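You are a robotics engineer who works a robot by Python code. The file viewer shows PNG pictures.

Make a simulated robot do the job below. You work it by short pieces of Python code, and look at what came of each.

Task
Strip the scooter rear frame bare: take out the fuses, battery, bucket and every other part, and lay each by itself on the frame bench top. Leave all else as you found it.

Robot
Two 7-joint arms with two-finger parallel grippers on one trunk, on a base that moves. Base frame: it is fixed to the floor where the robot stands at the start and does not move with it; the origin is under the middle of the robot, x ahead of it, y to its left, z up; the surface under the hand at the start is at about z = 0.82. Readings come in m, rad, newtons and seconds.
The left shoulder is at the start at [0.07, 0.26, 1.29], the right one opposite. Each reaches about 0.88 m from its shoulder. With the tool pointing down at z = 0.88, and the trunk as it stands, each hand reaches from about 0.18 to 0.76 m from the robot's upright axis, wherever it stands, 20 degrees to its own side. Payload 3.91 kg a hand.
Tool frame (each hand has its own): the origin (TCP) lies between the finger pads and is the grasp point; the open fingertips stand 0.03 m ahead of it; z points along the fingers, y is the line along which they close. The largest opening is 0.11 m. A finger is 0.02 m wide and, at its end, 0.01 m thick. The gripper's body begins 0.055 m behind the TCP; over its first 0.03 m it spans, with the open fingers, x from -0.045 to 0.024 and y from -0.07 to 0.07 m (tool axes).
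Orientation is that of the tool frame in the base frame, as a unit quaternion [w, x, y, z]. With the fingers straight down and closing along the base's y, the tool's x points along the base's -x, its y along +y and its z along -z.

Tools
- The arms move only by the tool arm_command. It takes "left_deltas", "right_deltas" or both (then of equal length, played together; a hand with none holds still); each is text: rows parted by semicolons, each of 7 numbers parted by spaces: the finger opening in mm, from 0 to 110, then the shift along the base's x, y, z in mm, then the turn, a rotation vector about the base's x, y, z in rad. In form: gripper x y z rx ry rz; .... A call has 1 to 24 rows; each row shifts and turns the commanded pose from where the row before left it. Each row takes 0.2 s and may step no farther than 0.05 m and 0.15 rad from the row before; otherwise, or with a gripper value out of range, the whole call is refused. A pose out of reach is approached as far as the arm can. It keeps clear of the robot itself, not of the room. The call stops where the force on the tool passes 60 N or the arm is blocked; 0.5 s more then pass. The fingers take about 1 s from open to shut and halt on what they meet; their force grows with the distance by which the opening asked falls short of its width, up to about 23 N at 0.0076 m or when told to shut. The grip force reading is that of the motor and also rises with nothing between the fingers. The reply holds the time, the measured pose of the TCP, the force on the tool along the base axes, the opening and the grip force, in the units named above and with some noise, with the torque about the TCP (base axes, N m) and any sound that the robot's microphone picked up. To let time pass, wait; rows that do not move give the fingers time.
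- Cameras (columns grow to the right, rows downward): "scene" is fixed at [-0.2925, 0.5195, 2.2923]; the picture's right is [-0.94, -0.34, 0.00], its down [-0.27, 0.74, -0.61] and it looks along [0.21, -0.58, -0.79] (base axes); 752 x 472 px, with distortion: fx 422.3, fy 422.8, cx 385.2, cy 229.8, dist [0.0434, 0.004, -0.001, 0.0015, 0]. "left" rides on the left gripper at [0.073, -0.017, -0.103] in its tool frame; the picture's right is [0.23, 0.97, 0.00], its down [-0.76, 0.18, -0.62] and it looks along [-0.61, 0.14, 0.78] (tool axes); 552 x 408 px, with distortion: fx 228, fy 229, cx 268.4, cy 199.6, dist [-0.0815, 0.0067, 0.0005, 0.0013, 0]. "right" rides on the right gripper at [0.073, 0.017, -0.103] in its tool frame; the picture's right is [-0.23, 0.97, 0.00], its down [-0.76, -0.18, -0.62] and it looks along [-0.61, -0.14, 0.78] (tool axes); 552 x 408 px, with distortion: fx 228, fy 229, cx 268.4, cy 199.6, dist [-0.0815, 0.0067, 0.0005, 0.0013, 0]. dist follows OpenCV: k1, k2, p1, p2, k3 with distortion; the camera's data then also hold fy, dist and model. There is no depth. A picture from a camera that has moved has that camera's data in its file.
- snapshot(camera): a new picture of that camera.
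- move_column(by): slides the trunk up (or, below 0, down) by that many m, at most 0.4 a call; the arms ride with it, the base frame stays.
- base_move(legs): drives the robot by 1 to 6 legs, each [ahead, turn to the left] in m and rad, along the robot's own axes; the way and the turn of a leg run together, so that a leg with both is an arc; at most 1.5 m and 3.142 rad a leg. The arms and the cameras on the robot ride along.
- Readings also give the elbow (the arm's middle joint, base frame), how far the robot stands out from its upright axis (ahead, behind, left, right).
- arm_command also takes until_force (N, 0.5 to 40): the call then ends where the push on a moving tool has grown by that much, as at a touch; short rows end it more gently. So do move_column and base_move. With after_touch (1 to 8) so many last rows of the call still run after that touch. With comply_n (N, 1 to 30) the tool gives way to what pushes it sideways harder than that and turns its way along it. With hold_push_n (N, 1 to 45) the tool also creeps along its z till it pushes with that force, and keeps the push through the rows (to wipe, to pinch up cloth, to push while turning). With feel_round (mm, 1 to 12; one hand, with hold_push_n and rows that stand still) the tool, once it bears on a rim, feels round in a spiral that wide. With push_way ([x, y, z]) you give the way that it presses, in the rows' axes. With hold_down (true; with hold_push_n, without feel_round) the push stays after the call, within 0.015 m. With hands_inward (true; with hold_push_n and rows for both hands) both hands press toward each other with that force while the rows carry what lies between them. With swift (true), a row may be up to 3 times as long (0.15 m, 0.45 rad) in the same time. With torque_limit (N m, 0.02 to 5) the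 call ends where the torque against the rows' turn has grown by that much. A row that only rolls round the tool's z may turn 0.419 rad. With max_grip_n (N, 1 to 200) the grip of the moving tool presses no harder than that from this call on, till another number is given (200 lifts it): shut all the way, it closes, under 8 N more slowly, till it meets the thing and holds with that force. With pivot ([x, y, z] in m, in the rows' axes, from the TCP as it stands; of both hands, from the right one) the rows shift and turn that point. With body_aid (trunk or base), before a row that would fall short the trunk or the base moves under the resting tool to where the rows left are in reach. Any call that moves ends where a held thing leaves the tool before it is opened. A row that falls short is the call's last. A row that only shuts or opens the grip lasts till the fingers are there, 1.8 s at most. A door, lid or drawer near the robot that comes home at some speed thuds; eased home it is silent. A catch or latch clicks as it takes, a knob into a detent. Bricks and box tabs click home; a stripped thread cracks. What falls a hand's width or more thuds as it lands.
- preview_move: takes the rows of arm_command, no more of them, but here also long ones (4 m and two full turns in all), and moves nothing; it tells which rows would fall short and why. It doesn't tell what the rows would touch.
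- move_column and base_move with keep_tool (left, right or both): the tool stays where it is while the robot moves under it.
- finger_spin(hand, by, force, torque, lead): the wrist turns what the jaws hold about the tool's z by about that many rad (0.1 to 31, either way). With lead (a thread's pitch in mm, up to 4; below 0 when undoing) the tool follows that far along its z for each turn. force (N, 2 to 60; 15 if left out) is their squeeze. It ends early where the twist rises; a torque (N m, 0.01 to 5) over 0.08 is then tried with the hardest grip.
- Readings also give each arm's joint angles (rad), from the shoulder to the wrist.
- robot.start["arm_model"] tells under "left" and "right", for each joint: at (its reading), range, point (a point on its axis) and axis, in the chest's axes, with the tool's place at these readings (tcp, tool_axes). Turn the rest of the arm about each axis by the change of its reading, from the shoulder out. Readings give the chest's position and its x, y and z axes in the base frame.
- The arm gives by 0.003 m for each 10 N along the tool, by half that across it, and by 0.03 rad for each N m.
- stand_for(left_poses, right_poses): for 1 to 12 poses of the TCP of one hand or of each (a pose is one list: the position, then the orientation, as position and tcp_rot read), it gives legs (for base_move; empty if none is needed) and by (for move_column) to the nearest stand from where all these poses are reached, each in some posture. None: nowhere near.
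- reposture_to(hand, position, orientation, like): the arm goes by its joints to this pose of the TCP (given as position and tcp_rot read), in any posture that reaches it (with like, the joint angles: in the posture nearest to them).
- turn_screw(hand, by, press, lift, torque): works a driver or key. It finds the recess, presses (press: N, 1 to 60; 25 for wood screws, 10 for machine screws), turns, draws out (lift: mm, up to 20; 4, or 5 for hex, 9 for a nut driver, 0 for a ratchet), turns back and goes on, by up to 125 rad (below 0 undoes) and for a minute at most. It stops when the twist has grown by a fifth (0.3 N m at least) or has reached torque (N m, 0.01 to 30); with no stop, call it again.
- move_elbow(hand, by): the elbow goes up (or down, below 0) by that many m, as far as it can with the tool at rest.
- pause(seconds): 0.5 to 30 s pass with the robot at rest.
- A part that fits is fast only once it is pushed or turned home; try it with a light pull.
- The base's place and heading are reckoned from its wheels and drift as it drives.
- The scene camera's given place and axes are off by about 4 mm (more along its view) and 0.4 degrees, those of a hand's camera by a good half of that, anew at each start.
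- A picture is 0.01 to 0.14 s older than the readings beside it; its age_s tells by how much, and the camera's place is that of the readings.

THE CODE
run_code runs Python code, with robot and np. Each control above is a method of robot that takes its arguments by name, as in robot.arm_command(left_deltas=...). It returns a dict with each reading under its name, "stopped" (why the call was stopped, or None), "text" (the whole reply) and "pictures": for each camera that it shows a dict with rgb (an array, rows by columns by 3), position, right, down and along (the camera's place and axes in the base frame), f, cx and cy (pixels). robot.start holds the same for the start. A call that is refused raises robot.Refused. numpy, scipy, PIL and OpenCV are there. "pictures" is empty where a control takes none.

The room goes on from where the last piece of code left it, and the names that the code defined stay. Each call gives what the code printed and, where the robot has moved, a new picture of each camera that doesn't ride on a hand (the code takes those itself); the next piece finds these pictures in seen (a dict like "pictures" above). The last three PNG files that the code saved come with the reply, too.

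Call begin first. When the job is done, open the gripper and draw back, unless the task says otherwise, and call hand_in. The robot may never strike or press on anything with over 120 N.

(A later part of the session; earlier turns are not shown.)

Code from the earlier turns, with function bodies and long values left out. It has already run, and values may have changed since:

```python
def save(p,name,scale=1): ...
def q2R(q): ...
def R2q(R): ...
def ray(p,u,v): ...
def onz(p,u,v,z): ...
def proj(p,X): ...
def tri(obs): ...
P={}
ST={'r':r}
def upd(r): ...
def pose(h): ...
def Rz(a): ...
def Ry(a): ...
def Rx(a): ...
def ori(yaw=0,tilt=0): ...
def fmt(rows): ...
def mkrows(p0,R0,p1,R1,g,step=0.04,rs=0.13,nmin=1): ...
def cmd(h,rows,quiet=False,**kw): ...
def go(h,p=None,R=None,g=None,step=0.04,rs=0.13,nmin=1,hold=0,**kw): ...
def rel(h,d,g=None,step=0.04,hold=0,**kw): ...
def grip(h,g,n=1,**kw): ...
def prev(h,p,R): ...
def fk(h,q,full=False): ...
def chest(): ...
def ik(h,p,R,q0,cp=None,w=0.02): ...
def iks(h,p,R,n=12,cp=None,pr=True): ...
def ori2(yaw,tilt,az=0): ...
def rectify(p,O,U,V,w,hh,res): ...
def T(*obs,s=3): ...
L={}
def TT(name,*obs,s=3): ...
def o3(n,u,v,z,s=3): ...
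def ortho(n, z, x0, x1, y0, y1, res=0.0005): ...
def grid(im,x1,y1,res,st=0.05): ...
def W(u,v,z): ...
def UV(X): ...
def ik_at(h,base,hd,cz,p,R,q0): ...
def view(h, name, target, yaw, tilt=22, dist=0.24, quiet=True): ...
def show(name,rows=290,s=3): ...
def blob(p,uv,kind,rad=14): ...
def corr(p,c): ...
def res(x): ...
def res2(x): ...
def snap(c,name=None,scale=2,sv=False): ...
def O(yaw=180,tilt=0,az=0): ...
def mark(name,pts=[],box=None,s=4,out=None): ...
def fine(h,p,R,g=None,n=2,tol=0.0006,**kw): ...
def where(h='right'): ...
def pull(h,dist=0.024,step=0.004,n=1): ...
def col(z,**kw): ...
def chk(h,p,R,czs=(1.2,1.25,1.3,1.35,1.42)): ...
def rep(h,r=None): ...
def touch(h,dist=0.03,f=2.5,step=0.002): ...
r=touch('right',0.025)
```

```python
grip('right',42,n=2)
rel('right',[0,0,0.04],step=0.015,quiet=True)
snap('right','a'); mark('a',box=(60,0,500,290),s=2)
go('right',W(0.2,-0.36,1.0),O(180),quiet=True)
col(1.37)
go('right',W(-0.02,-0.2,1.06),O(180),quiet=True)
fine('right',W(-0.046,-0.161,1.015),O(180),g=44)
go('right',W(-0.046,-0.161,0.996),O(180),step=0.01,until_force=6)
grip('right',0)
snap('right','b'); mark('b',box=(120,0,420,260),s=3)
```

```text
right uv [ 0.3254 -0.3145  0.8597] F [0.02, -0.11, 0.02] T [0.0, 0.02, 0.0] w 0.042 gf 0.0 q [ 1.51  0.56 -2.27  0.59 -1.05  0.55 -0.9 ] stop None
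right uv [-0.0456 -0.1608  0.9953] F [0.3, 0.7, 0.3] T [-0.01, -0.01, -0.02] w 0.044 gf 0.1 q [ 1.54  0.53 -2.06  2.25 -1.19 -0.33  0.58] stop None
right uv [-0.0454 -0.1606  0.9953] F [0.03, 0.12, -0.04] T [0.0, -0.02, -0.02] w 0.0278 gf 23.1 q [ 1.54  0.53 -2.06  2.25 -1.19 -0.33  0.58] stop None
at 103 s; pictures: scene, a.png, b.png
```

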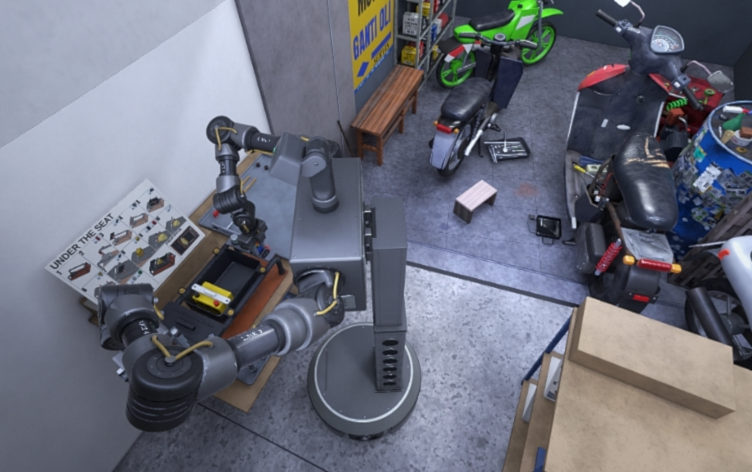

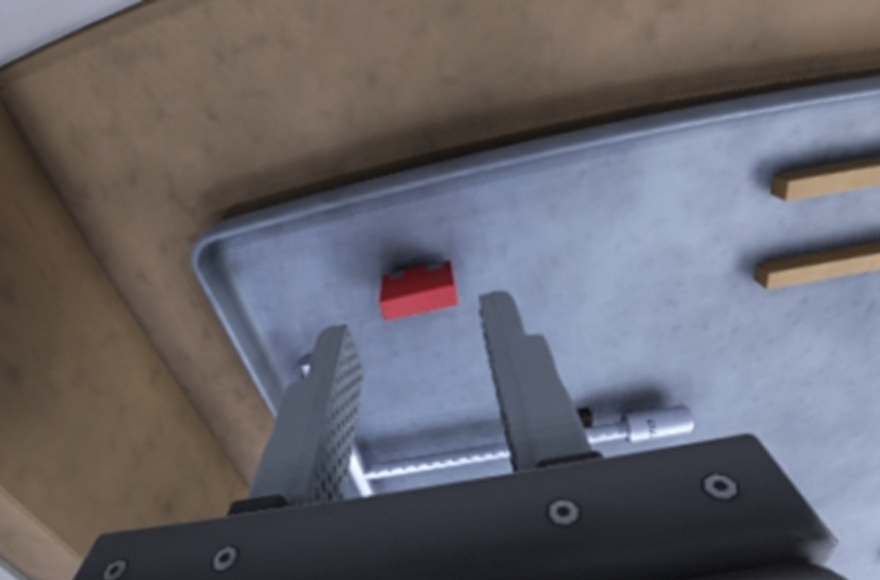

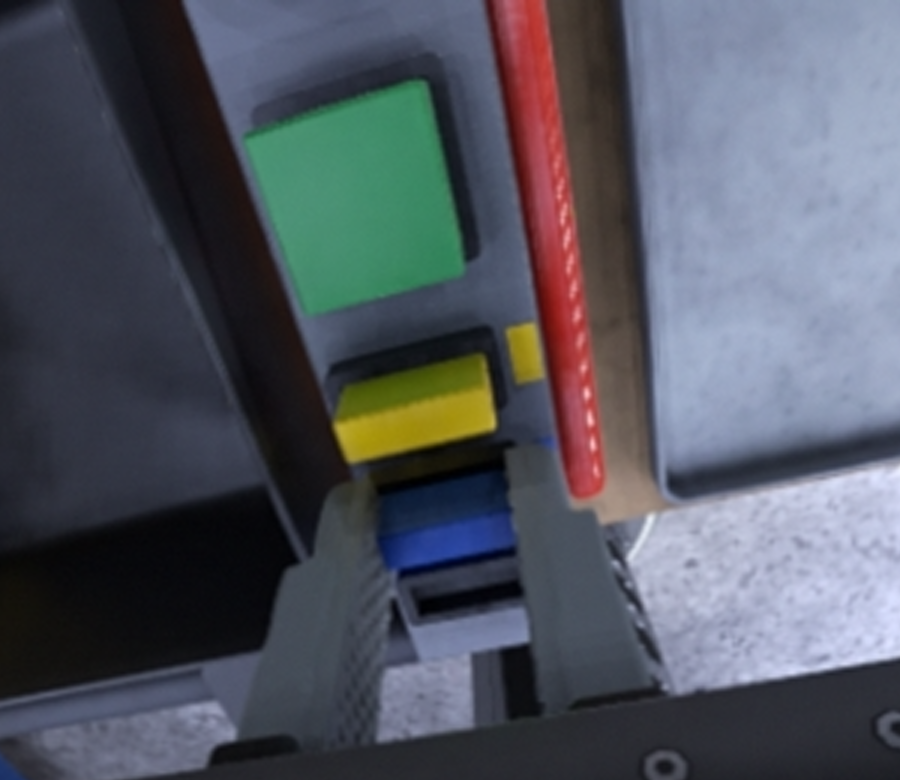

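```python
def place(u,v,ztouch,R,gopen,cz=None,zsafe=1.04,via=None,h='right',f=2.5):
    p,_=pose(h)
    if p[2]<zsafe-0.005: go(h,[p[0],p[1],zsafe],quiet=True)
    if via is not None: go(h,W(via[0],via[1],zsafe),R,quiet=True)
    if cz: col(cz)
    r=go(h,W(u,v,max(pose(h)[0][2],ztouch+0.06)),R,quiet=True); assert not r['stopped']
    r=go(h,W(u,v,ztouch+0.012),R,step=0.03,hold=1,quiet=True); assert not r['stopped']
    r=touch(h,0.024,f=f); assert r['stopped'] and 'changed' in r['stopped'], 'no touch'
    grip(h,gopen,n=2,quiet=True)
    rel(h,[0,0,0.045],step=0.015,quiet=True)
r=rel('right',[0,0,0.024],step=0.002,until_force=25,hold=2)
assert not r['stopped'] and r['right_width']>0.025
place(0.325,-0.365,0.865,O(180),42,cz=1.27,zsafe=1.06,via=(0.15,-0.36))
snap('right','a'); mark('a',box=(60,0,500,290),s=2)
go('right',W(0.2,-0.36,1.0),O(180),quiet=True)
col(1.37)
go('right',W(-0.0,-0.2,1.06),O(180),quiet=True)
fine('right',W(-0.0203,-0.161,1.02),O(180),g=44)
go('right',W(-0.0203,-0.161,0.996),O(180),step=0.01,until_force=6)
grip('right',0)
```

```text
right uv [-0.0451 -0.1604  1.0189] F [-0.14, 0.23, 0.01] T [-0.02, 0.01, -0.02] w 0.0278 gf 22.7 q [ 1.61  0.53 -2.05  2.31 -1.2  -0.27  0.63] stop None
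right uv [ 0.3249 -0.3652  0.8623] F [-0.5, 0.4, -1.2] T [-0.03, -0.04, -0.03] w 0.0278 gf 22.7 q [ 1.42  0.59 -2.31  0.48 -0.99  0.62 -0.96] stop stopped in row 8 (right hand): the force on the tool changed by as much as was asked; the commanded pose now lies on the row's line, as far along as the tool got
right uv [-0.0204 -0.161   0.9951] F [-1.1, -0.3, 0.5] T [-0.04, 0.01, -0.01] w 0.0442 gf 0.1 q [ 1.55  0.58 -2.03  2.19 -1.18 -0.28  0.46] stop None
right uv [-0.0202 -0.1613  0.995 ] F [0.01, -1.4, 0.24] T [-0.1, 0.01, 0.02] w 0.0355 gf 23.5 q [ 1.55  0.58 -2.03  2.19 -1.19 -0.28  0.46] stop None
at 130 s; pictures: scene, a.png
```

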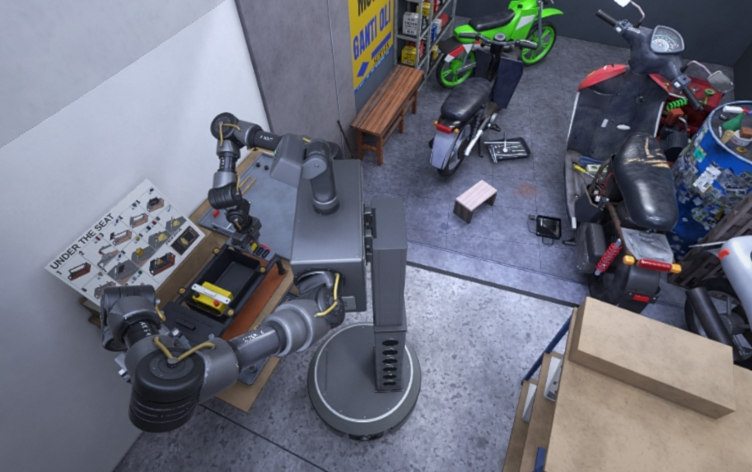

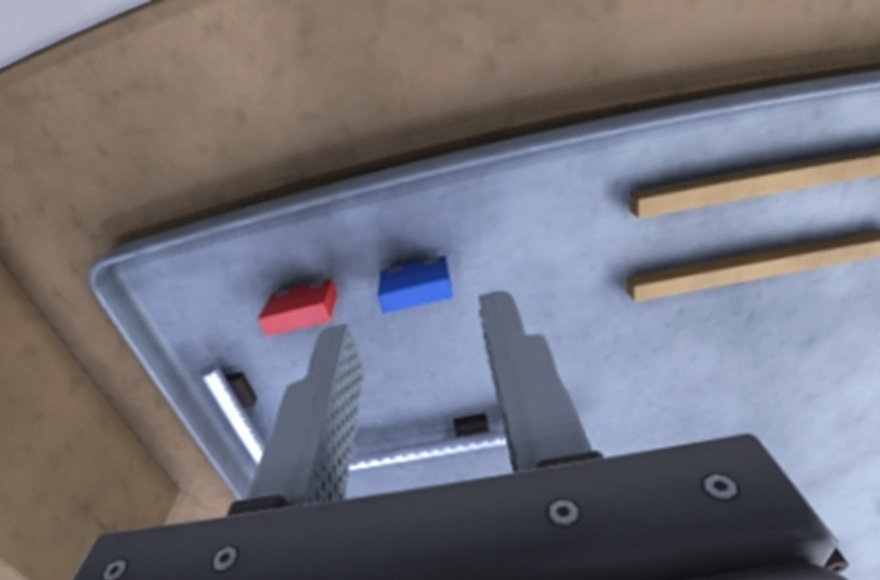

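```python
grip('right',44,n=2,quiet=True)
rel('right',[0,0,0.0025],hold=1,quiet=True)
r=grip('right',0)
assert 0.025<r['right_width']<0.030
r=rel('right',[0,0,0.024],step=0.002,until_force=25,hold=2)
assert not r['stopped'] and r['right_width']>0.025
place(0.325,-0.415,0.865,O(180),42,cz=1.27,zsafe=1.06,via=(0.15,-0.36))
snap('right','a'); mark('a',box=(60,0,500,290),s=2)
go('right',W(0.2,-0.36,1.0),O(180),quiet=True)
col(1.37)
go('right',W(0.03,-0.2,1.06),O(180),quiet=True)
fine('right',W(0.018,-0.162,1.03),O(180),g=50)
snap('right','b'); mark('b',[W(0.018+du,-0.162+dv,0.983) for du in(-0.014,0.014) for dv in (-0.014,0.014)]+[W(0.0676,-0.162,0.983)],box=(120,0,420,260),s=3)
```

```text
right uv [-0.0195 -0.1604  0.9966] F [0.24, -0.13, -0.11] T [-0.02, 0.03, 0.02] w 0.0278 gf 22.8 q [ 1.56  0.58 -2.03  2.2  -1.19 -0.27  0.47] stop None
right uv [-0.0197 -0.1595  1.022 ] F [0.05, -0.25, -0.01] T [-0.02, 0.01, -0.05] w 0.0278 gf 23.0 q [ 1.61  0.59 -2.    2.25 -1.22 -0.22  0.51] stop None
right uv [ 0.3259 -0.4142  0.863 ] F [0.1, 0.1, 0.1] T [0.04, 0.01, 0.01] w 0.0278 gf 23.2 q [ 1.37  0.62 -2.38  0.37 -0.94  0.75 -1.02] stop stopped in row 8 (right hand): the force on the tool changed by as much as was asked; the commanded pose now lies on the row's line, as far along as the tool got
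at 154 s; pictures: scene, a.png, b.png
```

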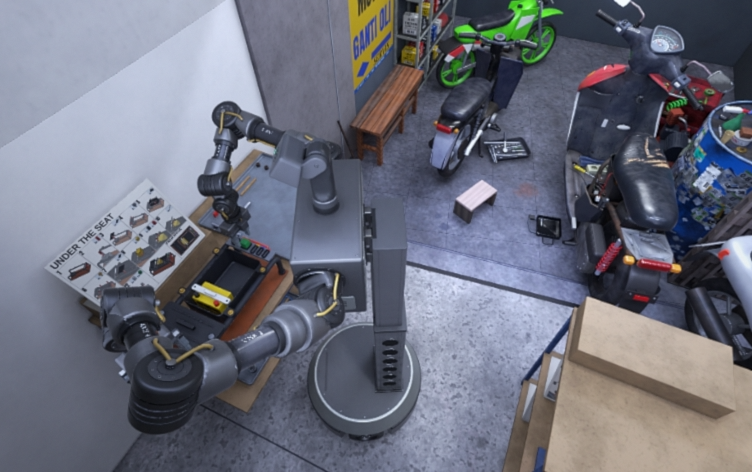

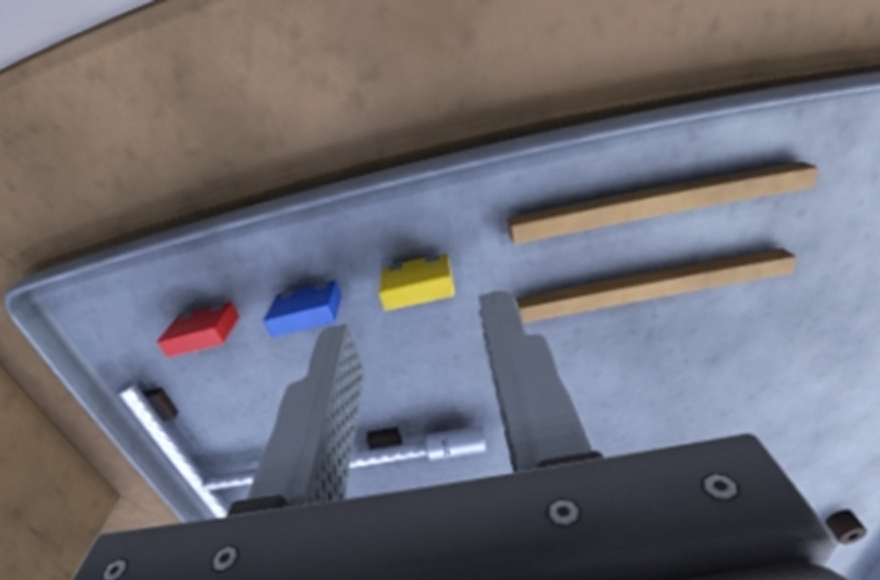

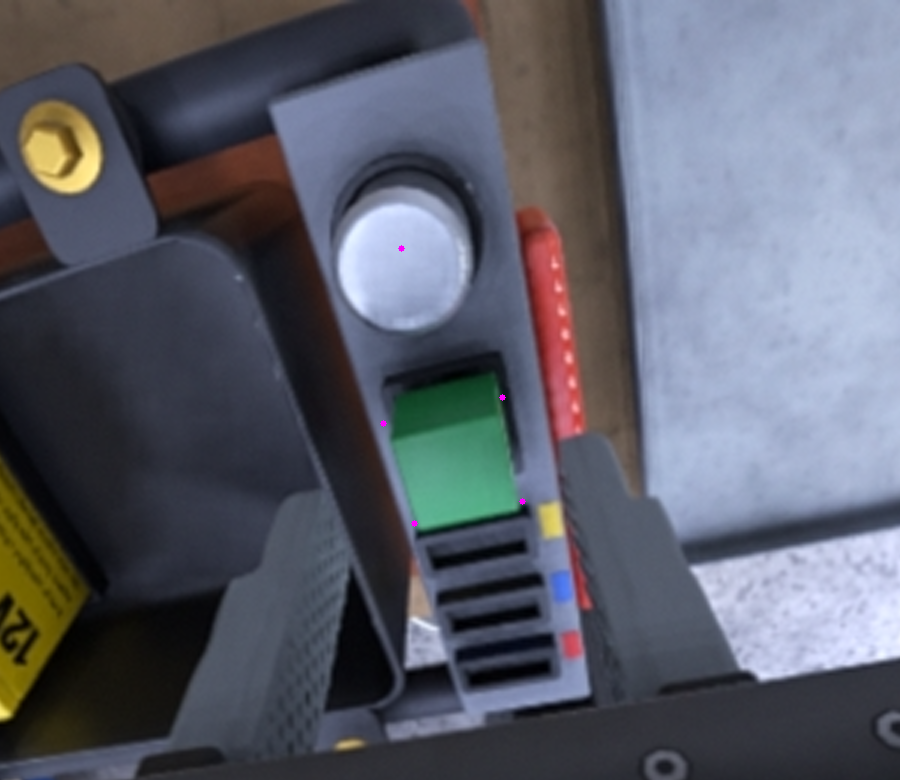

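```python
def pick(u,v,z,R,gopen,wlo,whi,lift=0.024,f=25,h='right',zpre=0.022):
    fine(h,W(u,v,z+zpre),R,g=gopen)
    r=go(h,W(u,v,z),R,step=0.01,until_force=6,quiet=True); assert not r['stopped']
    r=grip(h,0)
    assert wlo<r[h+'_width']<whi,'width'
    r=rel(h,[0,0,lift],step=0.002,until_force=f,hold=2)
    assert not r['stopped'] and r[h+'_width']>wlo,'pull'
pick(0.016,-0.162,0.999,O(180),46,0.023,0.030)
snap('right','b'); mark('b',box=(120,0,420,260),s=2)
place(0.283,-0.335,0.868,O(180),42,cz=1.28,zsafe=1.06,via=(0.15,-0.36))
go('right',W(0.2,-0.36,1.0),O(180),quiet=True)
col(1.37)
go('right',W(0.07,-0.2,1.06),O(180),quiet=True)
pick(0.066,-0.1625,0.999,O(180),46,0.023,0.030)
snap('right','c'); mark('c',box=(120,0,420,260),s=2)
place(0.283,-0.40,0.868,O(180),42,cz=1.28,zsafe=1.06,via=(0.15,-0.36))
snap('right','a'); mark('a',box=(60,0,500,290),s=2)
```

```text
right uv [ 0.0164 -0.1625  0.9973] F [0.08, -1.57, 0.27] T [-0.11, 0.01, -0.03] w 0.0251 gf 23.4 q [ 1.56  0.63 -2.01  2.09 -1.18 -0.22  0.32] stop None
right uv [ 0.0164 -0.1603  1.0219] F [-0.22, 0.18, -0.47] T [0.01, 0.0, -0.01] w 0.0251 gf 23.1 q [ 1.62  0.63 -2.    2.13 -1.21 -0.17  0.35] stop None
right uv [ 0.2834 -0.3338  0.8641] F [-0.4, -0.8, 0.4] T [-0.01, -0.05, 0.0] w 0.0251 gf 22.9 q [ 1.5   0.74 -2.16  0.94 -1.    0.31 -0.78] stop stopped in row 10 (right hand): the force on the tool changed by as much as was asked; the commanded pose now lies on the row's line, as far along as the tool got
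right uv [ 0.0655 -0.1614  0.9992] F [0.12, -0.56, 0.61] T [0.0, -0.01, 0.01] w 0.0265 gf 23.2 q [ 1.57  0.65 -2.    1.91 -1.17 -0.14  0.13] stop None
right uv [ 0.0673 -0.1615  1.0214] F [0.39, -0.37, 0.22] T [-0.01, 0.03, -0.02] w 0.0265 gf 23.4 q [ 1.62  0.66 -1.98  1.95 -1.2  -0.1   0.16] stop None
right uv [ 0.2833 -0.4003  0.8666] F [0.4, 0.4, 0.2] T [0.04, 0.02, -0.03] w 0.0265 gf 23.2 q [ 1.46  0.83 -2.12  0.88 -1.02  0.32 -0.93] stop stopped in row 10 (right hand): the force on the tool changed by as much as was asked; the commanded pose now lies on the row's line, as far along as the tool got
at 195 s; pictures: scene, b.png, c.png, a.png
```

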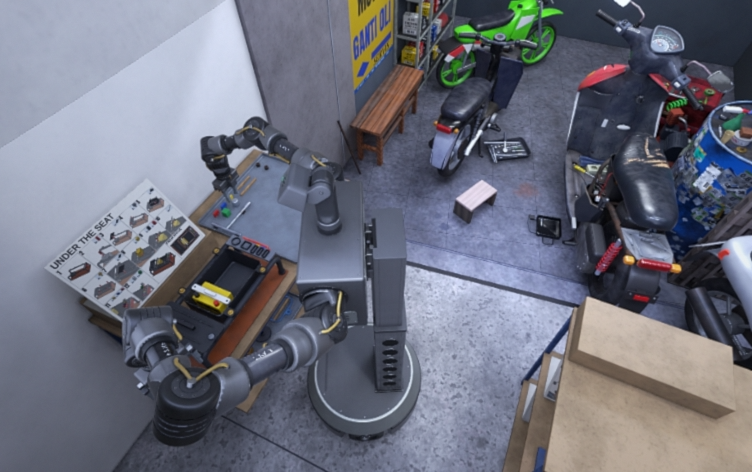

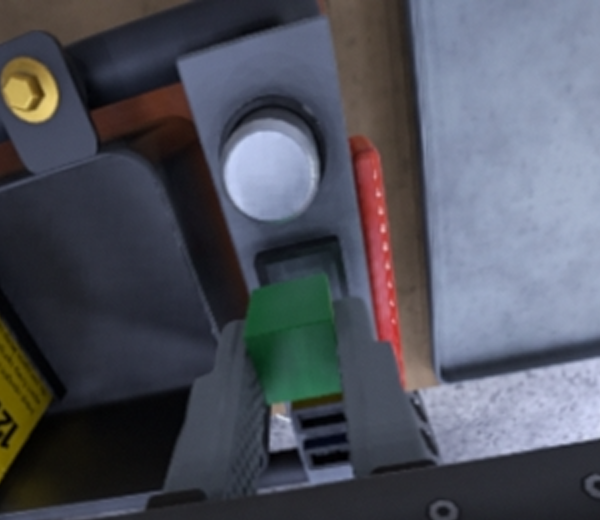

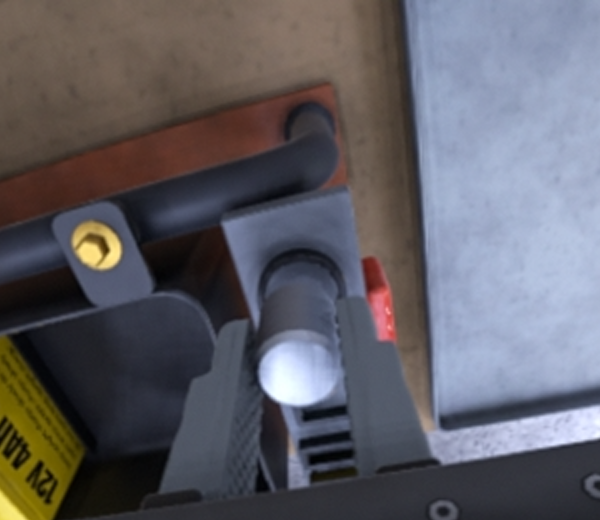

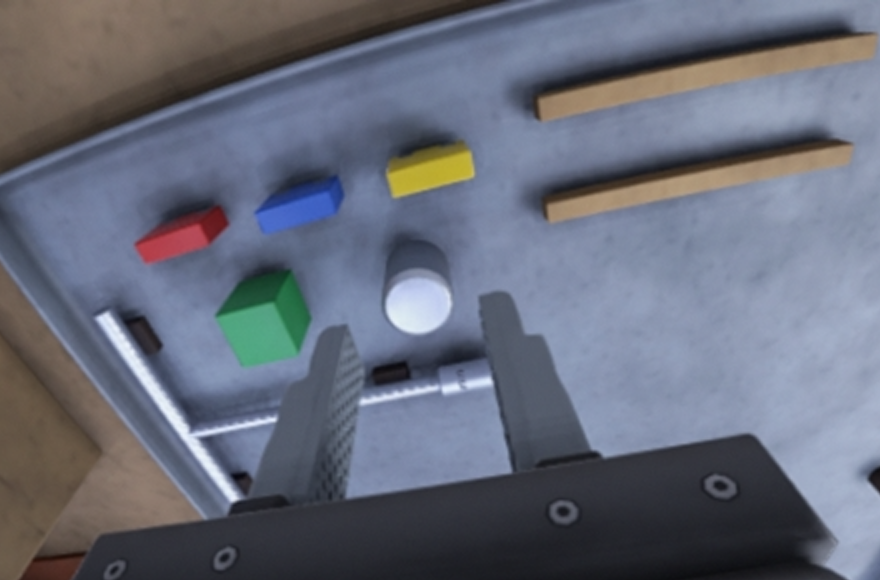

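```python
go('right',W(0.2,-0.36,1.03),O(180),quiet=True)
col(1.35)
go('right',W(0.03,-0.05,1.07),O(180),g=40,quiet=True)
fine('right',W(-0.01,0.067,1.03),O(180))
snap('right','s1'); mark('s1',box=(100,0,460,270),s=4)
fine('right',W(0.0,0.04,1.03),O(270))
snap('right','s2'); mark('s2',box=(100,0,460,270),s=4)
```

```text
at 207 s; pictures: scene, s1.png, s2.png
```

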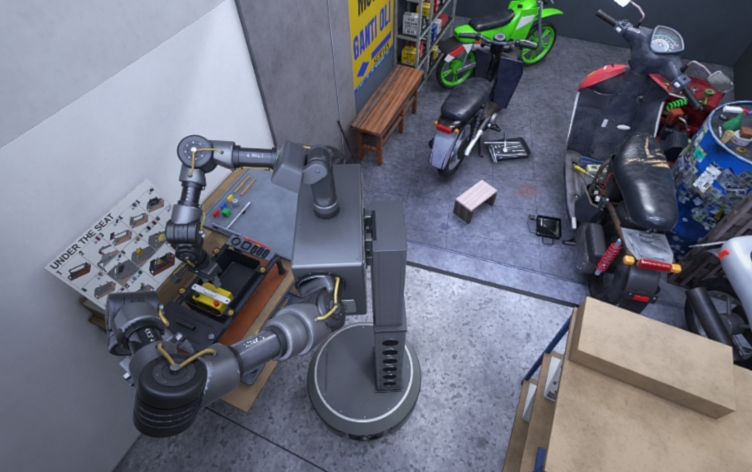

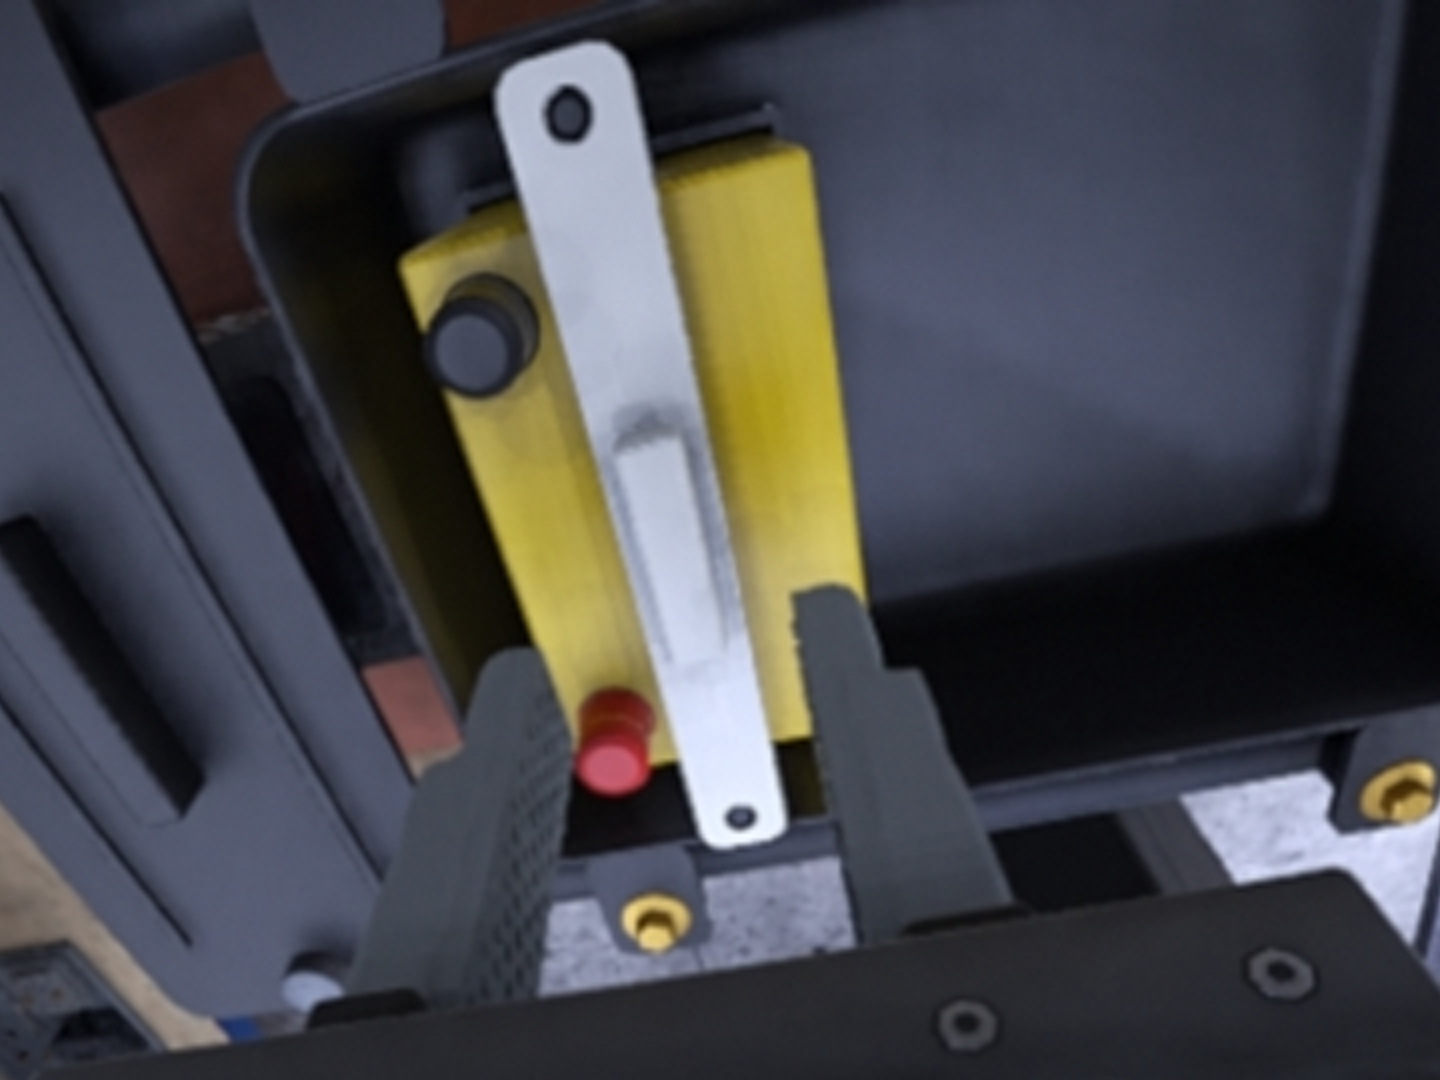

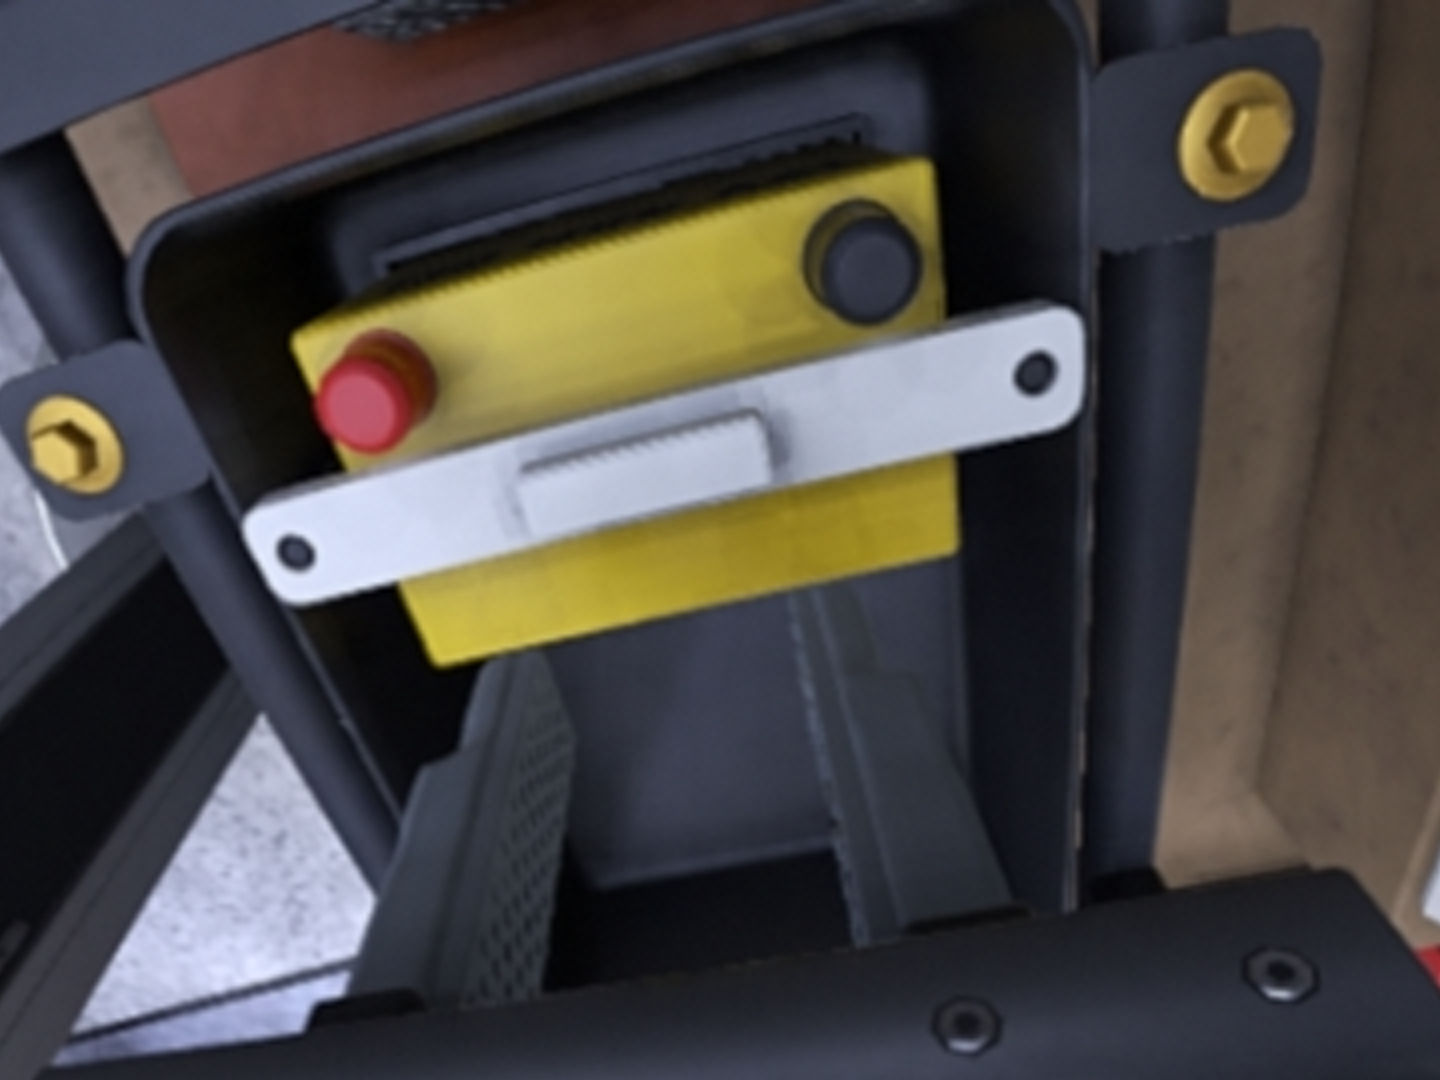

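```python
def TB(name,*obs,s=4,off=(100,0)):
    X,e=tri([(P[n],(u+.5)/s-.5+off[0],(v+.5)/s-.5+off[1]) for n,u,v in obs]); L[name]=X
    print(name,np.round(UV(X),4),[list(map(float,x)) for x in e])
TB('pinF',('s1',568,114),('s2',1035,373))
TB('pinN',('s1',740,818),('s2',295,553))
TB('capK',('s1',474,349),('s2',870,270))
TB('capR',('s1',612,765),('s2',360,410))
TB('ribFL',('s1',617,455),('s2',760,418))
TB('ribFR',('s1',682,440),('s2',772,480))
TB('ribNL',('s1',672,664),('s2',521,475))
TB('batFL',('s1',400,265),('s2',932,160))
TB('batFR',('s1',808,150),('s2',957,552))
TB('bNL',('s1',656,935),('s2',55,458))
TB('rimFL',('s1',470,195),('s2',866,118))
```

```text
pinF [0.0687 0.066  0.9663] [[0.8, 0.7], [0.7, -0.6]]
pinN [-0.0705  0.0659  0.9684] [[0.1, 0.1], [0.1, -0.1]]
capK [0.0412 0.0894 0.9738] [[0.6, 0.5], [0.5, -0.6]]
capR [-0.0436  0.089   0.9764] [[0.4, 0.4], [0.4, -0.7]]
ribFL [0.02   0.0712 0.9759] [[-0.1, -0.1], [-0.1, 0.1]]
ribFR [0.0199 0.06   0.9753] [[-0.3, -0.3], [-0.3, 0.4]]
ribNL [-0.0218  0.0714  0.9761] [[-0.2, -0.2], [-0.2, 0.3]]
batFL [0.055  0.1009 0.9592] [[0.3, 0.2], [0.3, -0.3]]
batFR [0.0555 0.0305 0.9564] [[0.4, 0.4], [0.3, -0.3]]
bNL [-0.1064  0.0947  0.9673] [[0.3, 0.3], [0.3, -0.5]]
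rimFL [0.06   0.1041 0.8703] [[-0.3, -0.3], [-0.3, 0.4]]
at 207 s; pictures: none, as the robot has not moved
```

```python
go('right',W(-0.001,0.066,1.035),O(180),g=30,quiet=True)
pick(-0.001,0.066,0.9985,O(180),28,0.006,0.013,lift=0.024,f=30)
snap('right','a'); mark('a',box=(100,0,460,270),s=3)
```

```text
right uv [-0.0017  0.066   0.9966] F [0.02, -0.02, -0.04] T [0.01, -0.02, 0.03] w 0.0195 gf 22.7 q [ 1.59  0.04 -1.96  1.5  -1.18  0.04  0.38] stop None
Traceback (most recent call last):
  File "code28", line 3, in <module>
    pick(-0.001,0.066,0.9985,O(180),28,0.006,0.013,lift=0.024,f=30)
    ~~~~^^^^^^^^^^^^^^^^^^^^^^^^^^^^^^^^^^^^^^^^^^^^^^^^^^^^^^^^^^^
  File "code25", line 6, in pick
    assert wlo<r[h+'_width']<whi,'width'
           ^^^^^^^^^^^^^^^^^^^^^
AssertionError: width
at 215 s; pictures: scene
```

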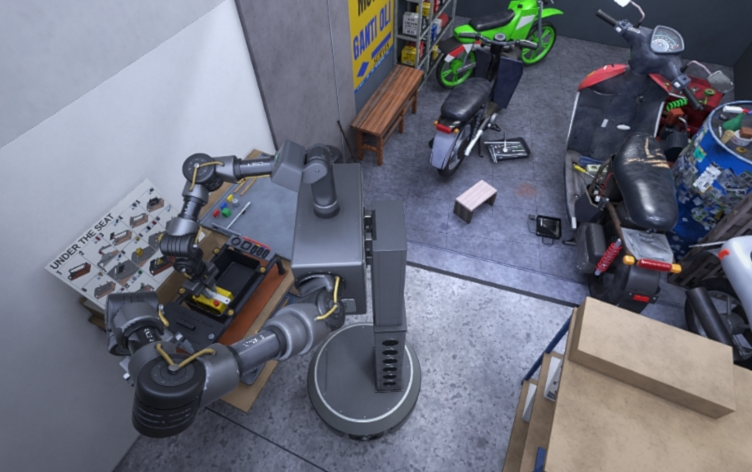

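```python
grip('right',30,n=2,quiet=True)
rel('right',[0,0,-0.0045],step=0.002,until_force=4)
r=grip('right',0)
assert 0.017<r['right_width']<0.022
r=rel('right',[0,0,0.026],step=0.002,until_force=30,hold=2)
snap('right','a'); mark('a',box=(100,0,460,270),s=3)
```

```text
right uv [-0.0032  0.066   0.9934] F [0.3, 0.9, -0.7] T [0.01, -0.01, 0.0] w 0.0305 gf 0.0 q [ 1.58  0.04 -1.96  1.5  -1.18  0.04  0.38] stop None
right uv [-0.0031  0.0662  0.9932] F [0.12, 0.25, -0.06] T [-0.01, -0.05, -0.03] w 0.0193 gf 22.7 q [ 1.58  0.04 -1.96  1.5  -1.18  0.04  0.38] stop None
right uv [-0.0015  0.0674  1.0184] F [0.13, 0.05, -0.04] T [-0.01, 0.01, 0.05] w 0.0192 gf 23.2 q [ 1.62  0.05 -1.93  1.53 -1.21  0.07  0.39] stop None
at 220 s; pictures: scene, a.png
```

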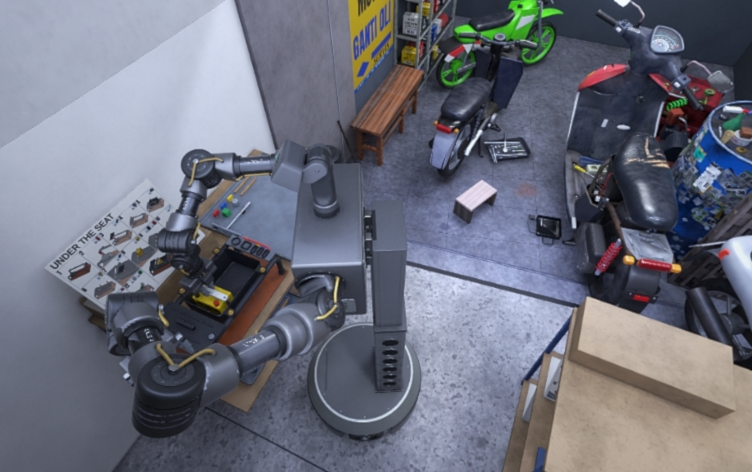

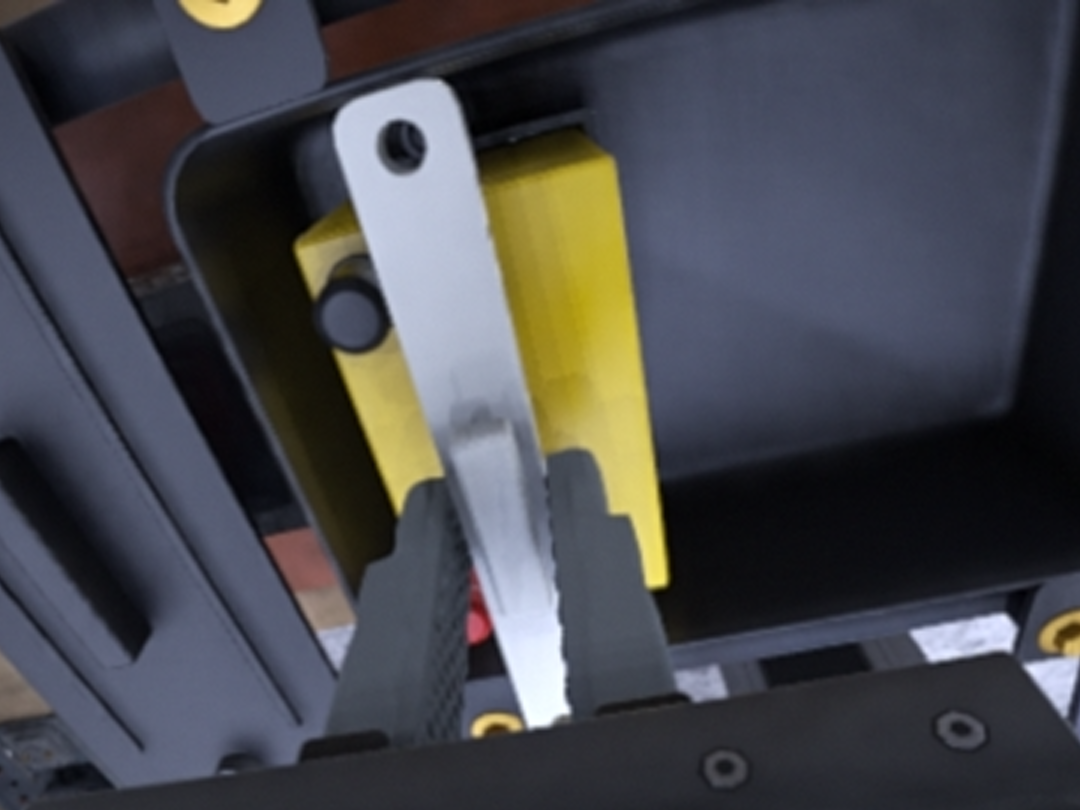

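```python
go('right',W(0.0,0.066,1.05),O(180),quiet=True)
go('right',W(0.03,-0.35,1.05),O(180),quiet=True)
go('right',W(-0.02,-0.708,0.97),O(180),quiet=True)
go('right',W(-0.02,-0.708,0.91),O(180),hold=2)
snap('right','a'); mark('a',[W(0.0782,-0.6773,0.84),W(0.0297,-0.6334,0.84),W(-0.066,-0.67,0.84),W(0.06,-0.718,0.823),W(0.06,-0.698,0.823),W(0.06,-0.742,0.842)],box=(60,0,500,290),s=3)
```

```text
right uv [-0.0196 -0.7066  0.9111] F [0.27, 0.05, -0.77] T [-0.02, -0.01, 0.0] w 0.0192 gf 23.0 q [ 1.49  1.86 -2.22  1.56 -0.84  0.03 -1.39] stop None
at 229 s; pictures: scene, a.png
```

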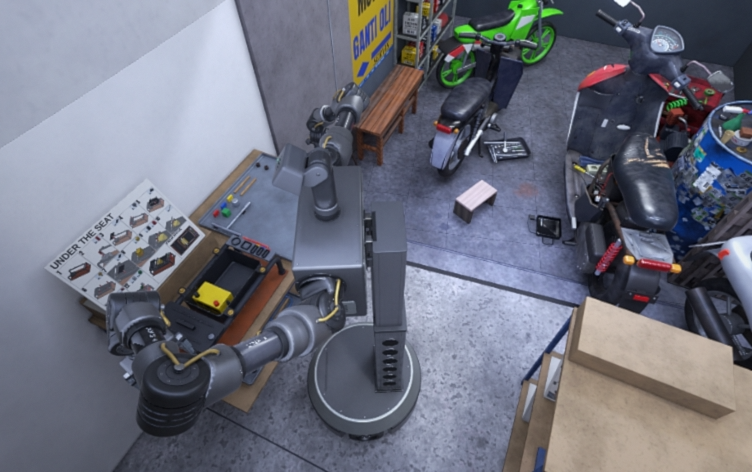

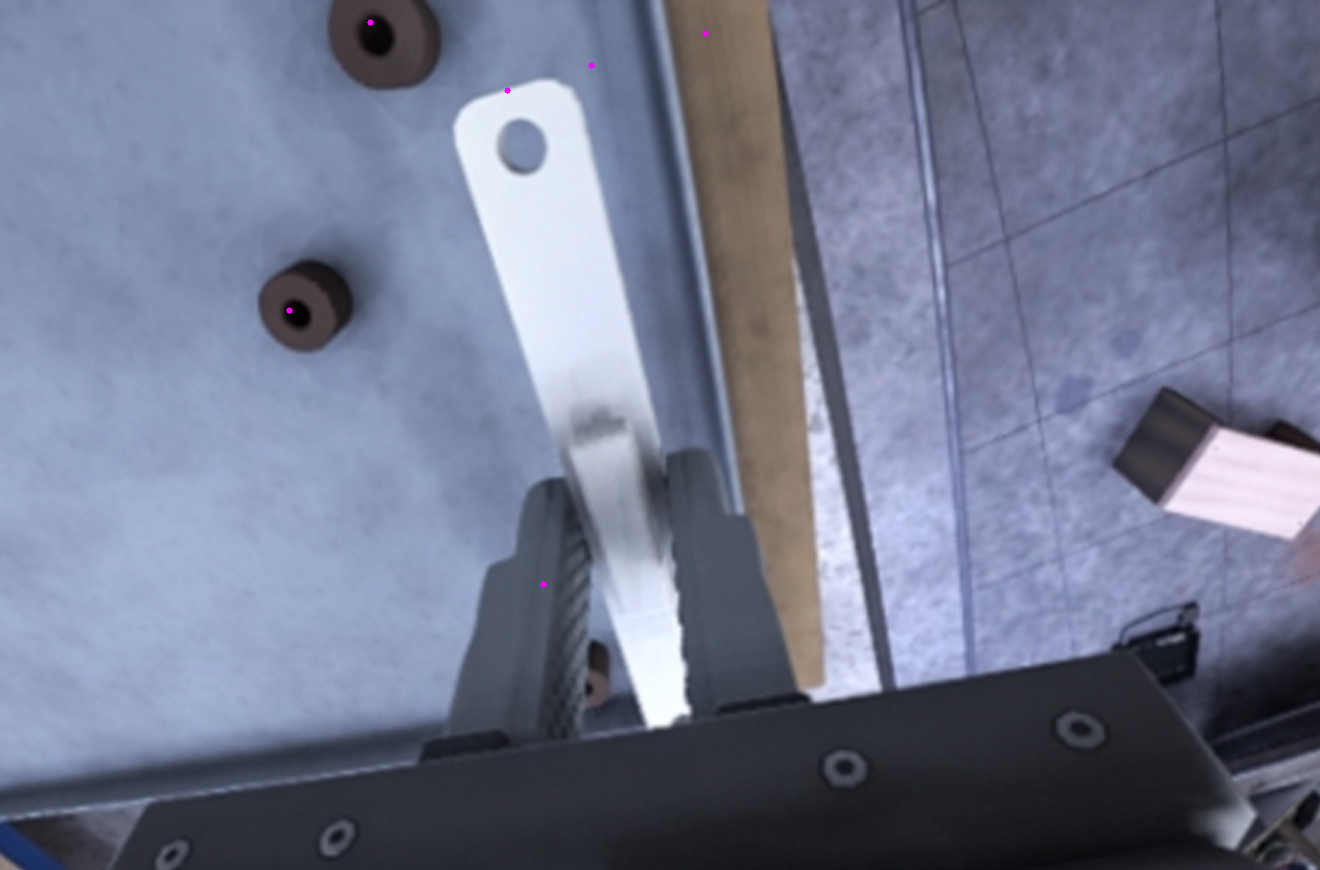

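```python
go('right',W(-0.02,-0.701,0.87),O(180),hold=1,step=0.02)
r=touch('right',0.022); assert r['stopped']
grip('right',26,n=2)
rel('right',[0,0,0.045],step=0.015,quiet=True)
snap('right','a'); mark('a',box=(60,0,500,290),s=2)
go('right',W(0.0,-0.6,1.04),O(180),quiet=True)
go('right',W(0.03,-0.3,1.05),O(180),quiet=True)
go('right',W(-0.0436,0.089,1.04),O(180),quiet=True)
fine('right',W(-0.0436,0.089,1.015),O(180),g=32)
go('right',W(-0.0436,0.089,0.994),O(180),step=0.01,until_force=6)
grip('right',0)
snap('right','b'); mark('b',box=(100,0,460,270),s=3)
```

```text
right uv [-0.0194 -0.7001  0.8702] F [0.2, 0.0, 0.2] T [-0.03, 0.02, -0.02] w 0.0192 gf 22.9 q [ 1.38  1.72 -2.39  1.52 -0.57  0.07 -1.28] stop None
right uv [-0.0181 -0.6995  0.8541] F [-0.1, -0.8, 1.6] T [-0.06, 0.03, 0.0] w 0.0192 gf 22.7 q [ 1.28  1.65 -2.42  1.48 -0.43  0.1  -1.22] stop stopped in row 10 (right hand): the force on the tool passed its limit at 119 N (the readings are from after the stop); the commanded pose is now the measured one
right uv [-0.0179 -0.6995  0.8541] F [-0.27, 0.4, 0.97] T [-0.01, 0.0, 0.02] w 0.0264 gf 0.0 q [ 1.28  1.65 -2.42  1.48 -0.43  0.1  -1.22] stop None
right uv [-0.0423  0.0899  0.9932] F [-0.2, 0.2, 0.6] T [0.01, 0.01, 0.03] w 0.0324 gf 0.1 q [ 1.62 -0.06 -1.99  1.53 -1.15  0.06  0.5 ] stop None
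right uv [-0.0422  0.0897  0.9931] F [-0.11, -0.48, 0.07] T [0.01, 0.0, 0.01] w 0.0153 gf 22.7 q [ 1.62 -0.06 -1.99  1.53 -1.15  0.06  0.5 ] stop None
at 247 s; hardest force stop 119 N; pictures: scene, a.png, b.png
```

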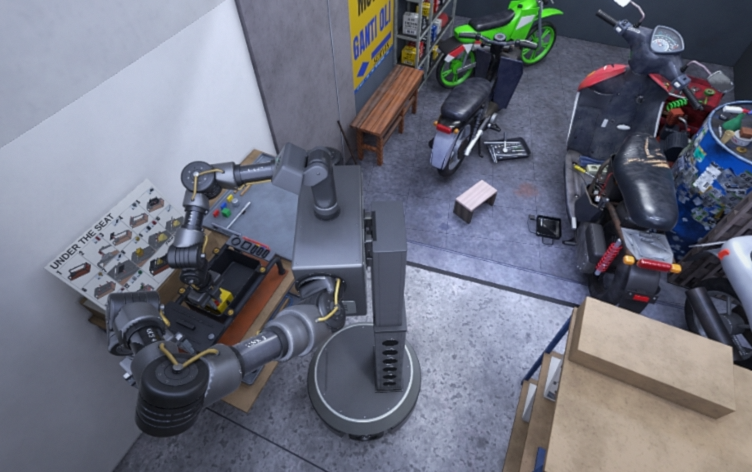

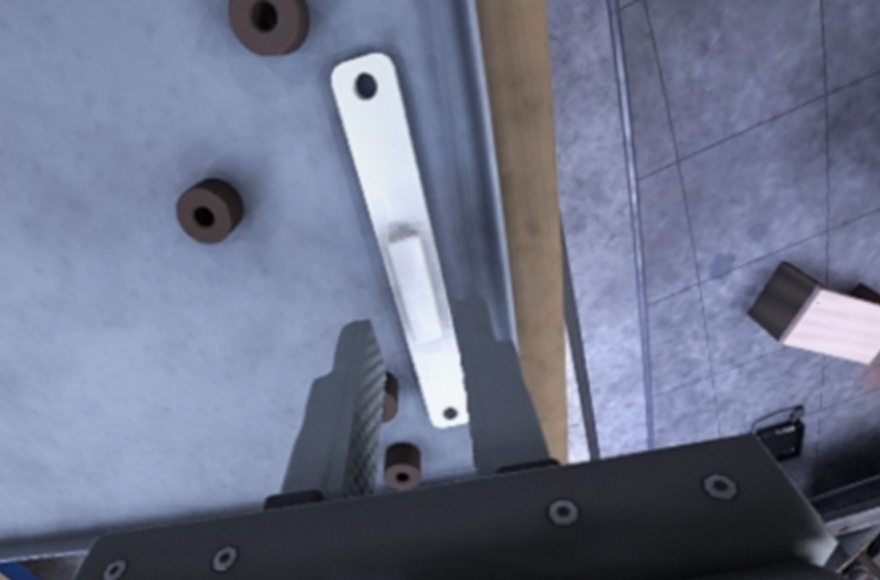

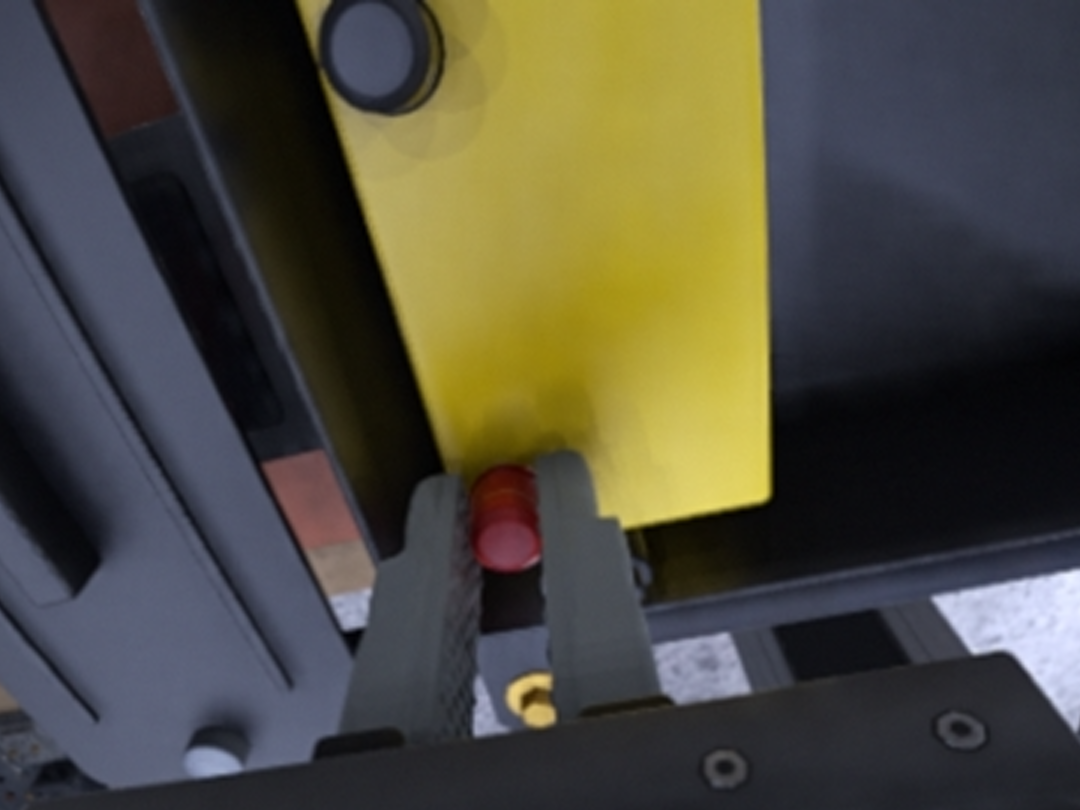

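```python
ZT=0.824
def touch(h,dist=0.01,f=2.0,step=0.0005):
    z=pose(h)[0][2]; R=pose(h)[1]
    low=z-0.03*abs(R[2,2])-0.01*abs(R[2,0])
    dist=min(dist,low-ZT-0.0025)   # fingertips never reach the tray
    if dist<=0: return ST['r']
    return rel(h,[0,0,-dist],step=step,until_force=f)
def place(u,v,ztouch,R,gopen,cz=None,zsafe=1.04,via=None,h='right',f=2.0,pre=0.005):
    p,_=pose(h)
    if p[2]<zsafe-0.005: go(h,[p[0],p[1],zsafe],quiet=True)
    if via is not None: go(h,W(via[0],via[1],zsafe),R,quiet=True)
    if cz: col(cz)
    r=go(h,W(u,v,max(pose(h)[0][2],ztouch+0.06)),R,quiet=True); assert not r['stopped']
    r=go(h,W(u,v,ztouch+0.02),R,step=0.03,hold=1,quiet=True); assert not r['stopped']
    r=go(h,W(u,v,ztouch+pre),R,step=0.004,hold=1,quiet=True); assert not r['stopped']
    r=touch(h,pre+0.006,f=f); assert r['stopped'] and 'changed' in r['stopped'], 'no touch'
    grip(h,gopen,n=2,quiet=True)
    rel(h,[0,0,0.045],step=0.015,quiet=True)
r=rel('right',[0,0,0.022],step=0.002,until_force=20,hold=2)
snap('right','b'); mark('b',box=(100,0,460,270),s=3)
```

```text
right uv [-0.0419  0.0903  1.0149] F [-0.51, 0.06, -0.48] T [-0.01, -0.01, -0.02] w 0.0153 gf 22.9 q [ 1.66 -0.05 -1.96  1.56 -1.18  0.09  0.51] stop None
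at 250 s; pictures: scene, b.png
```

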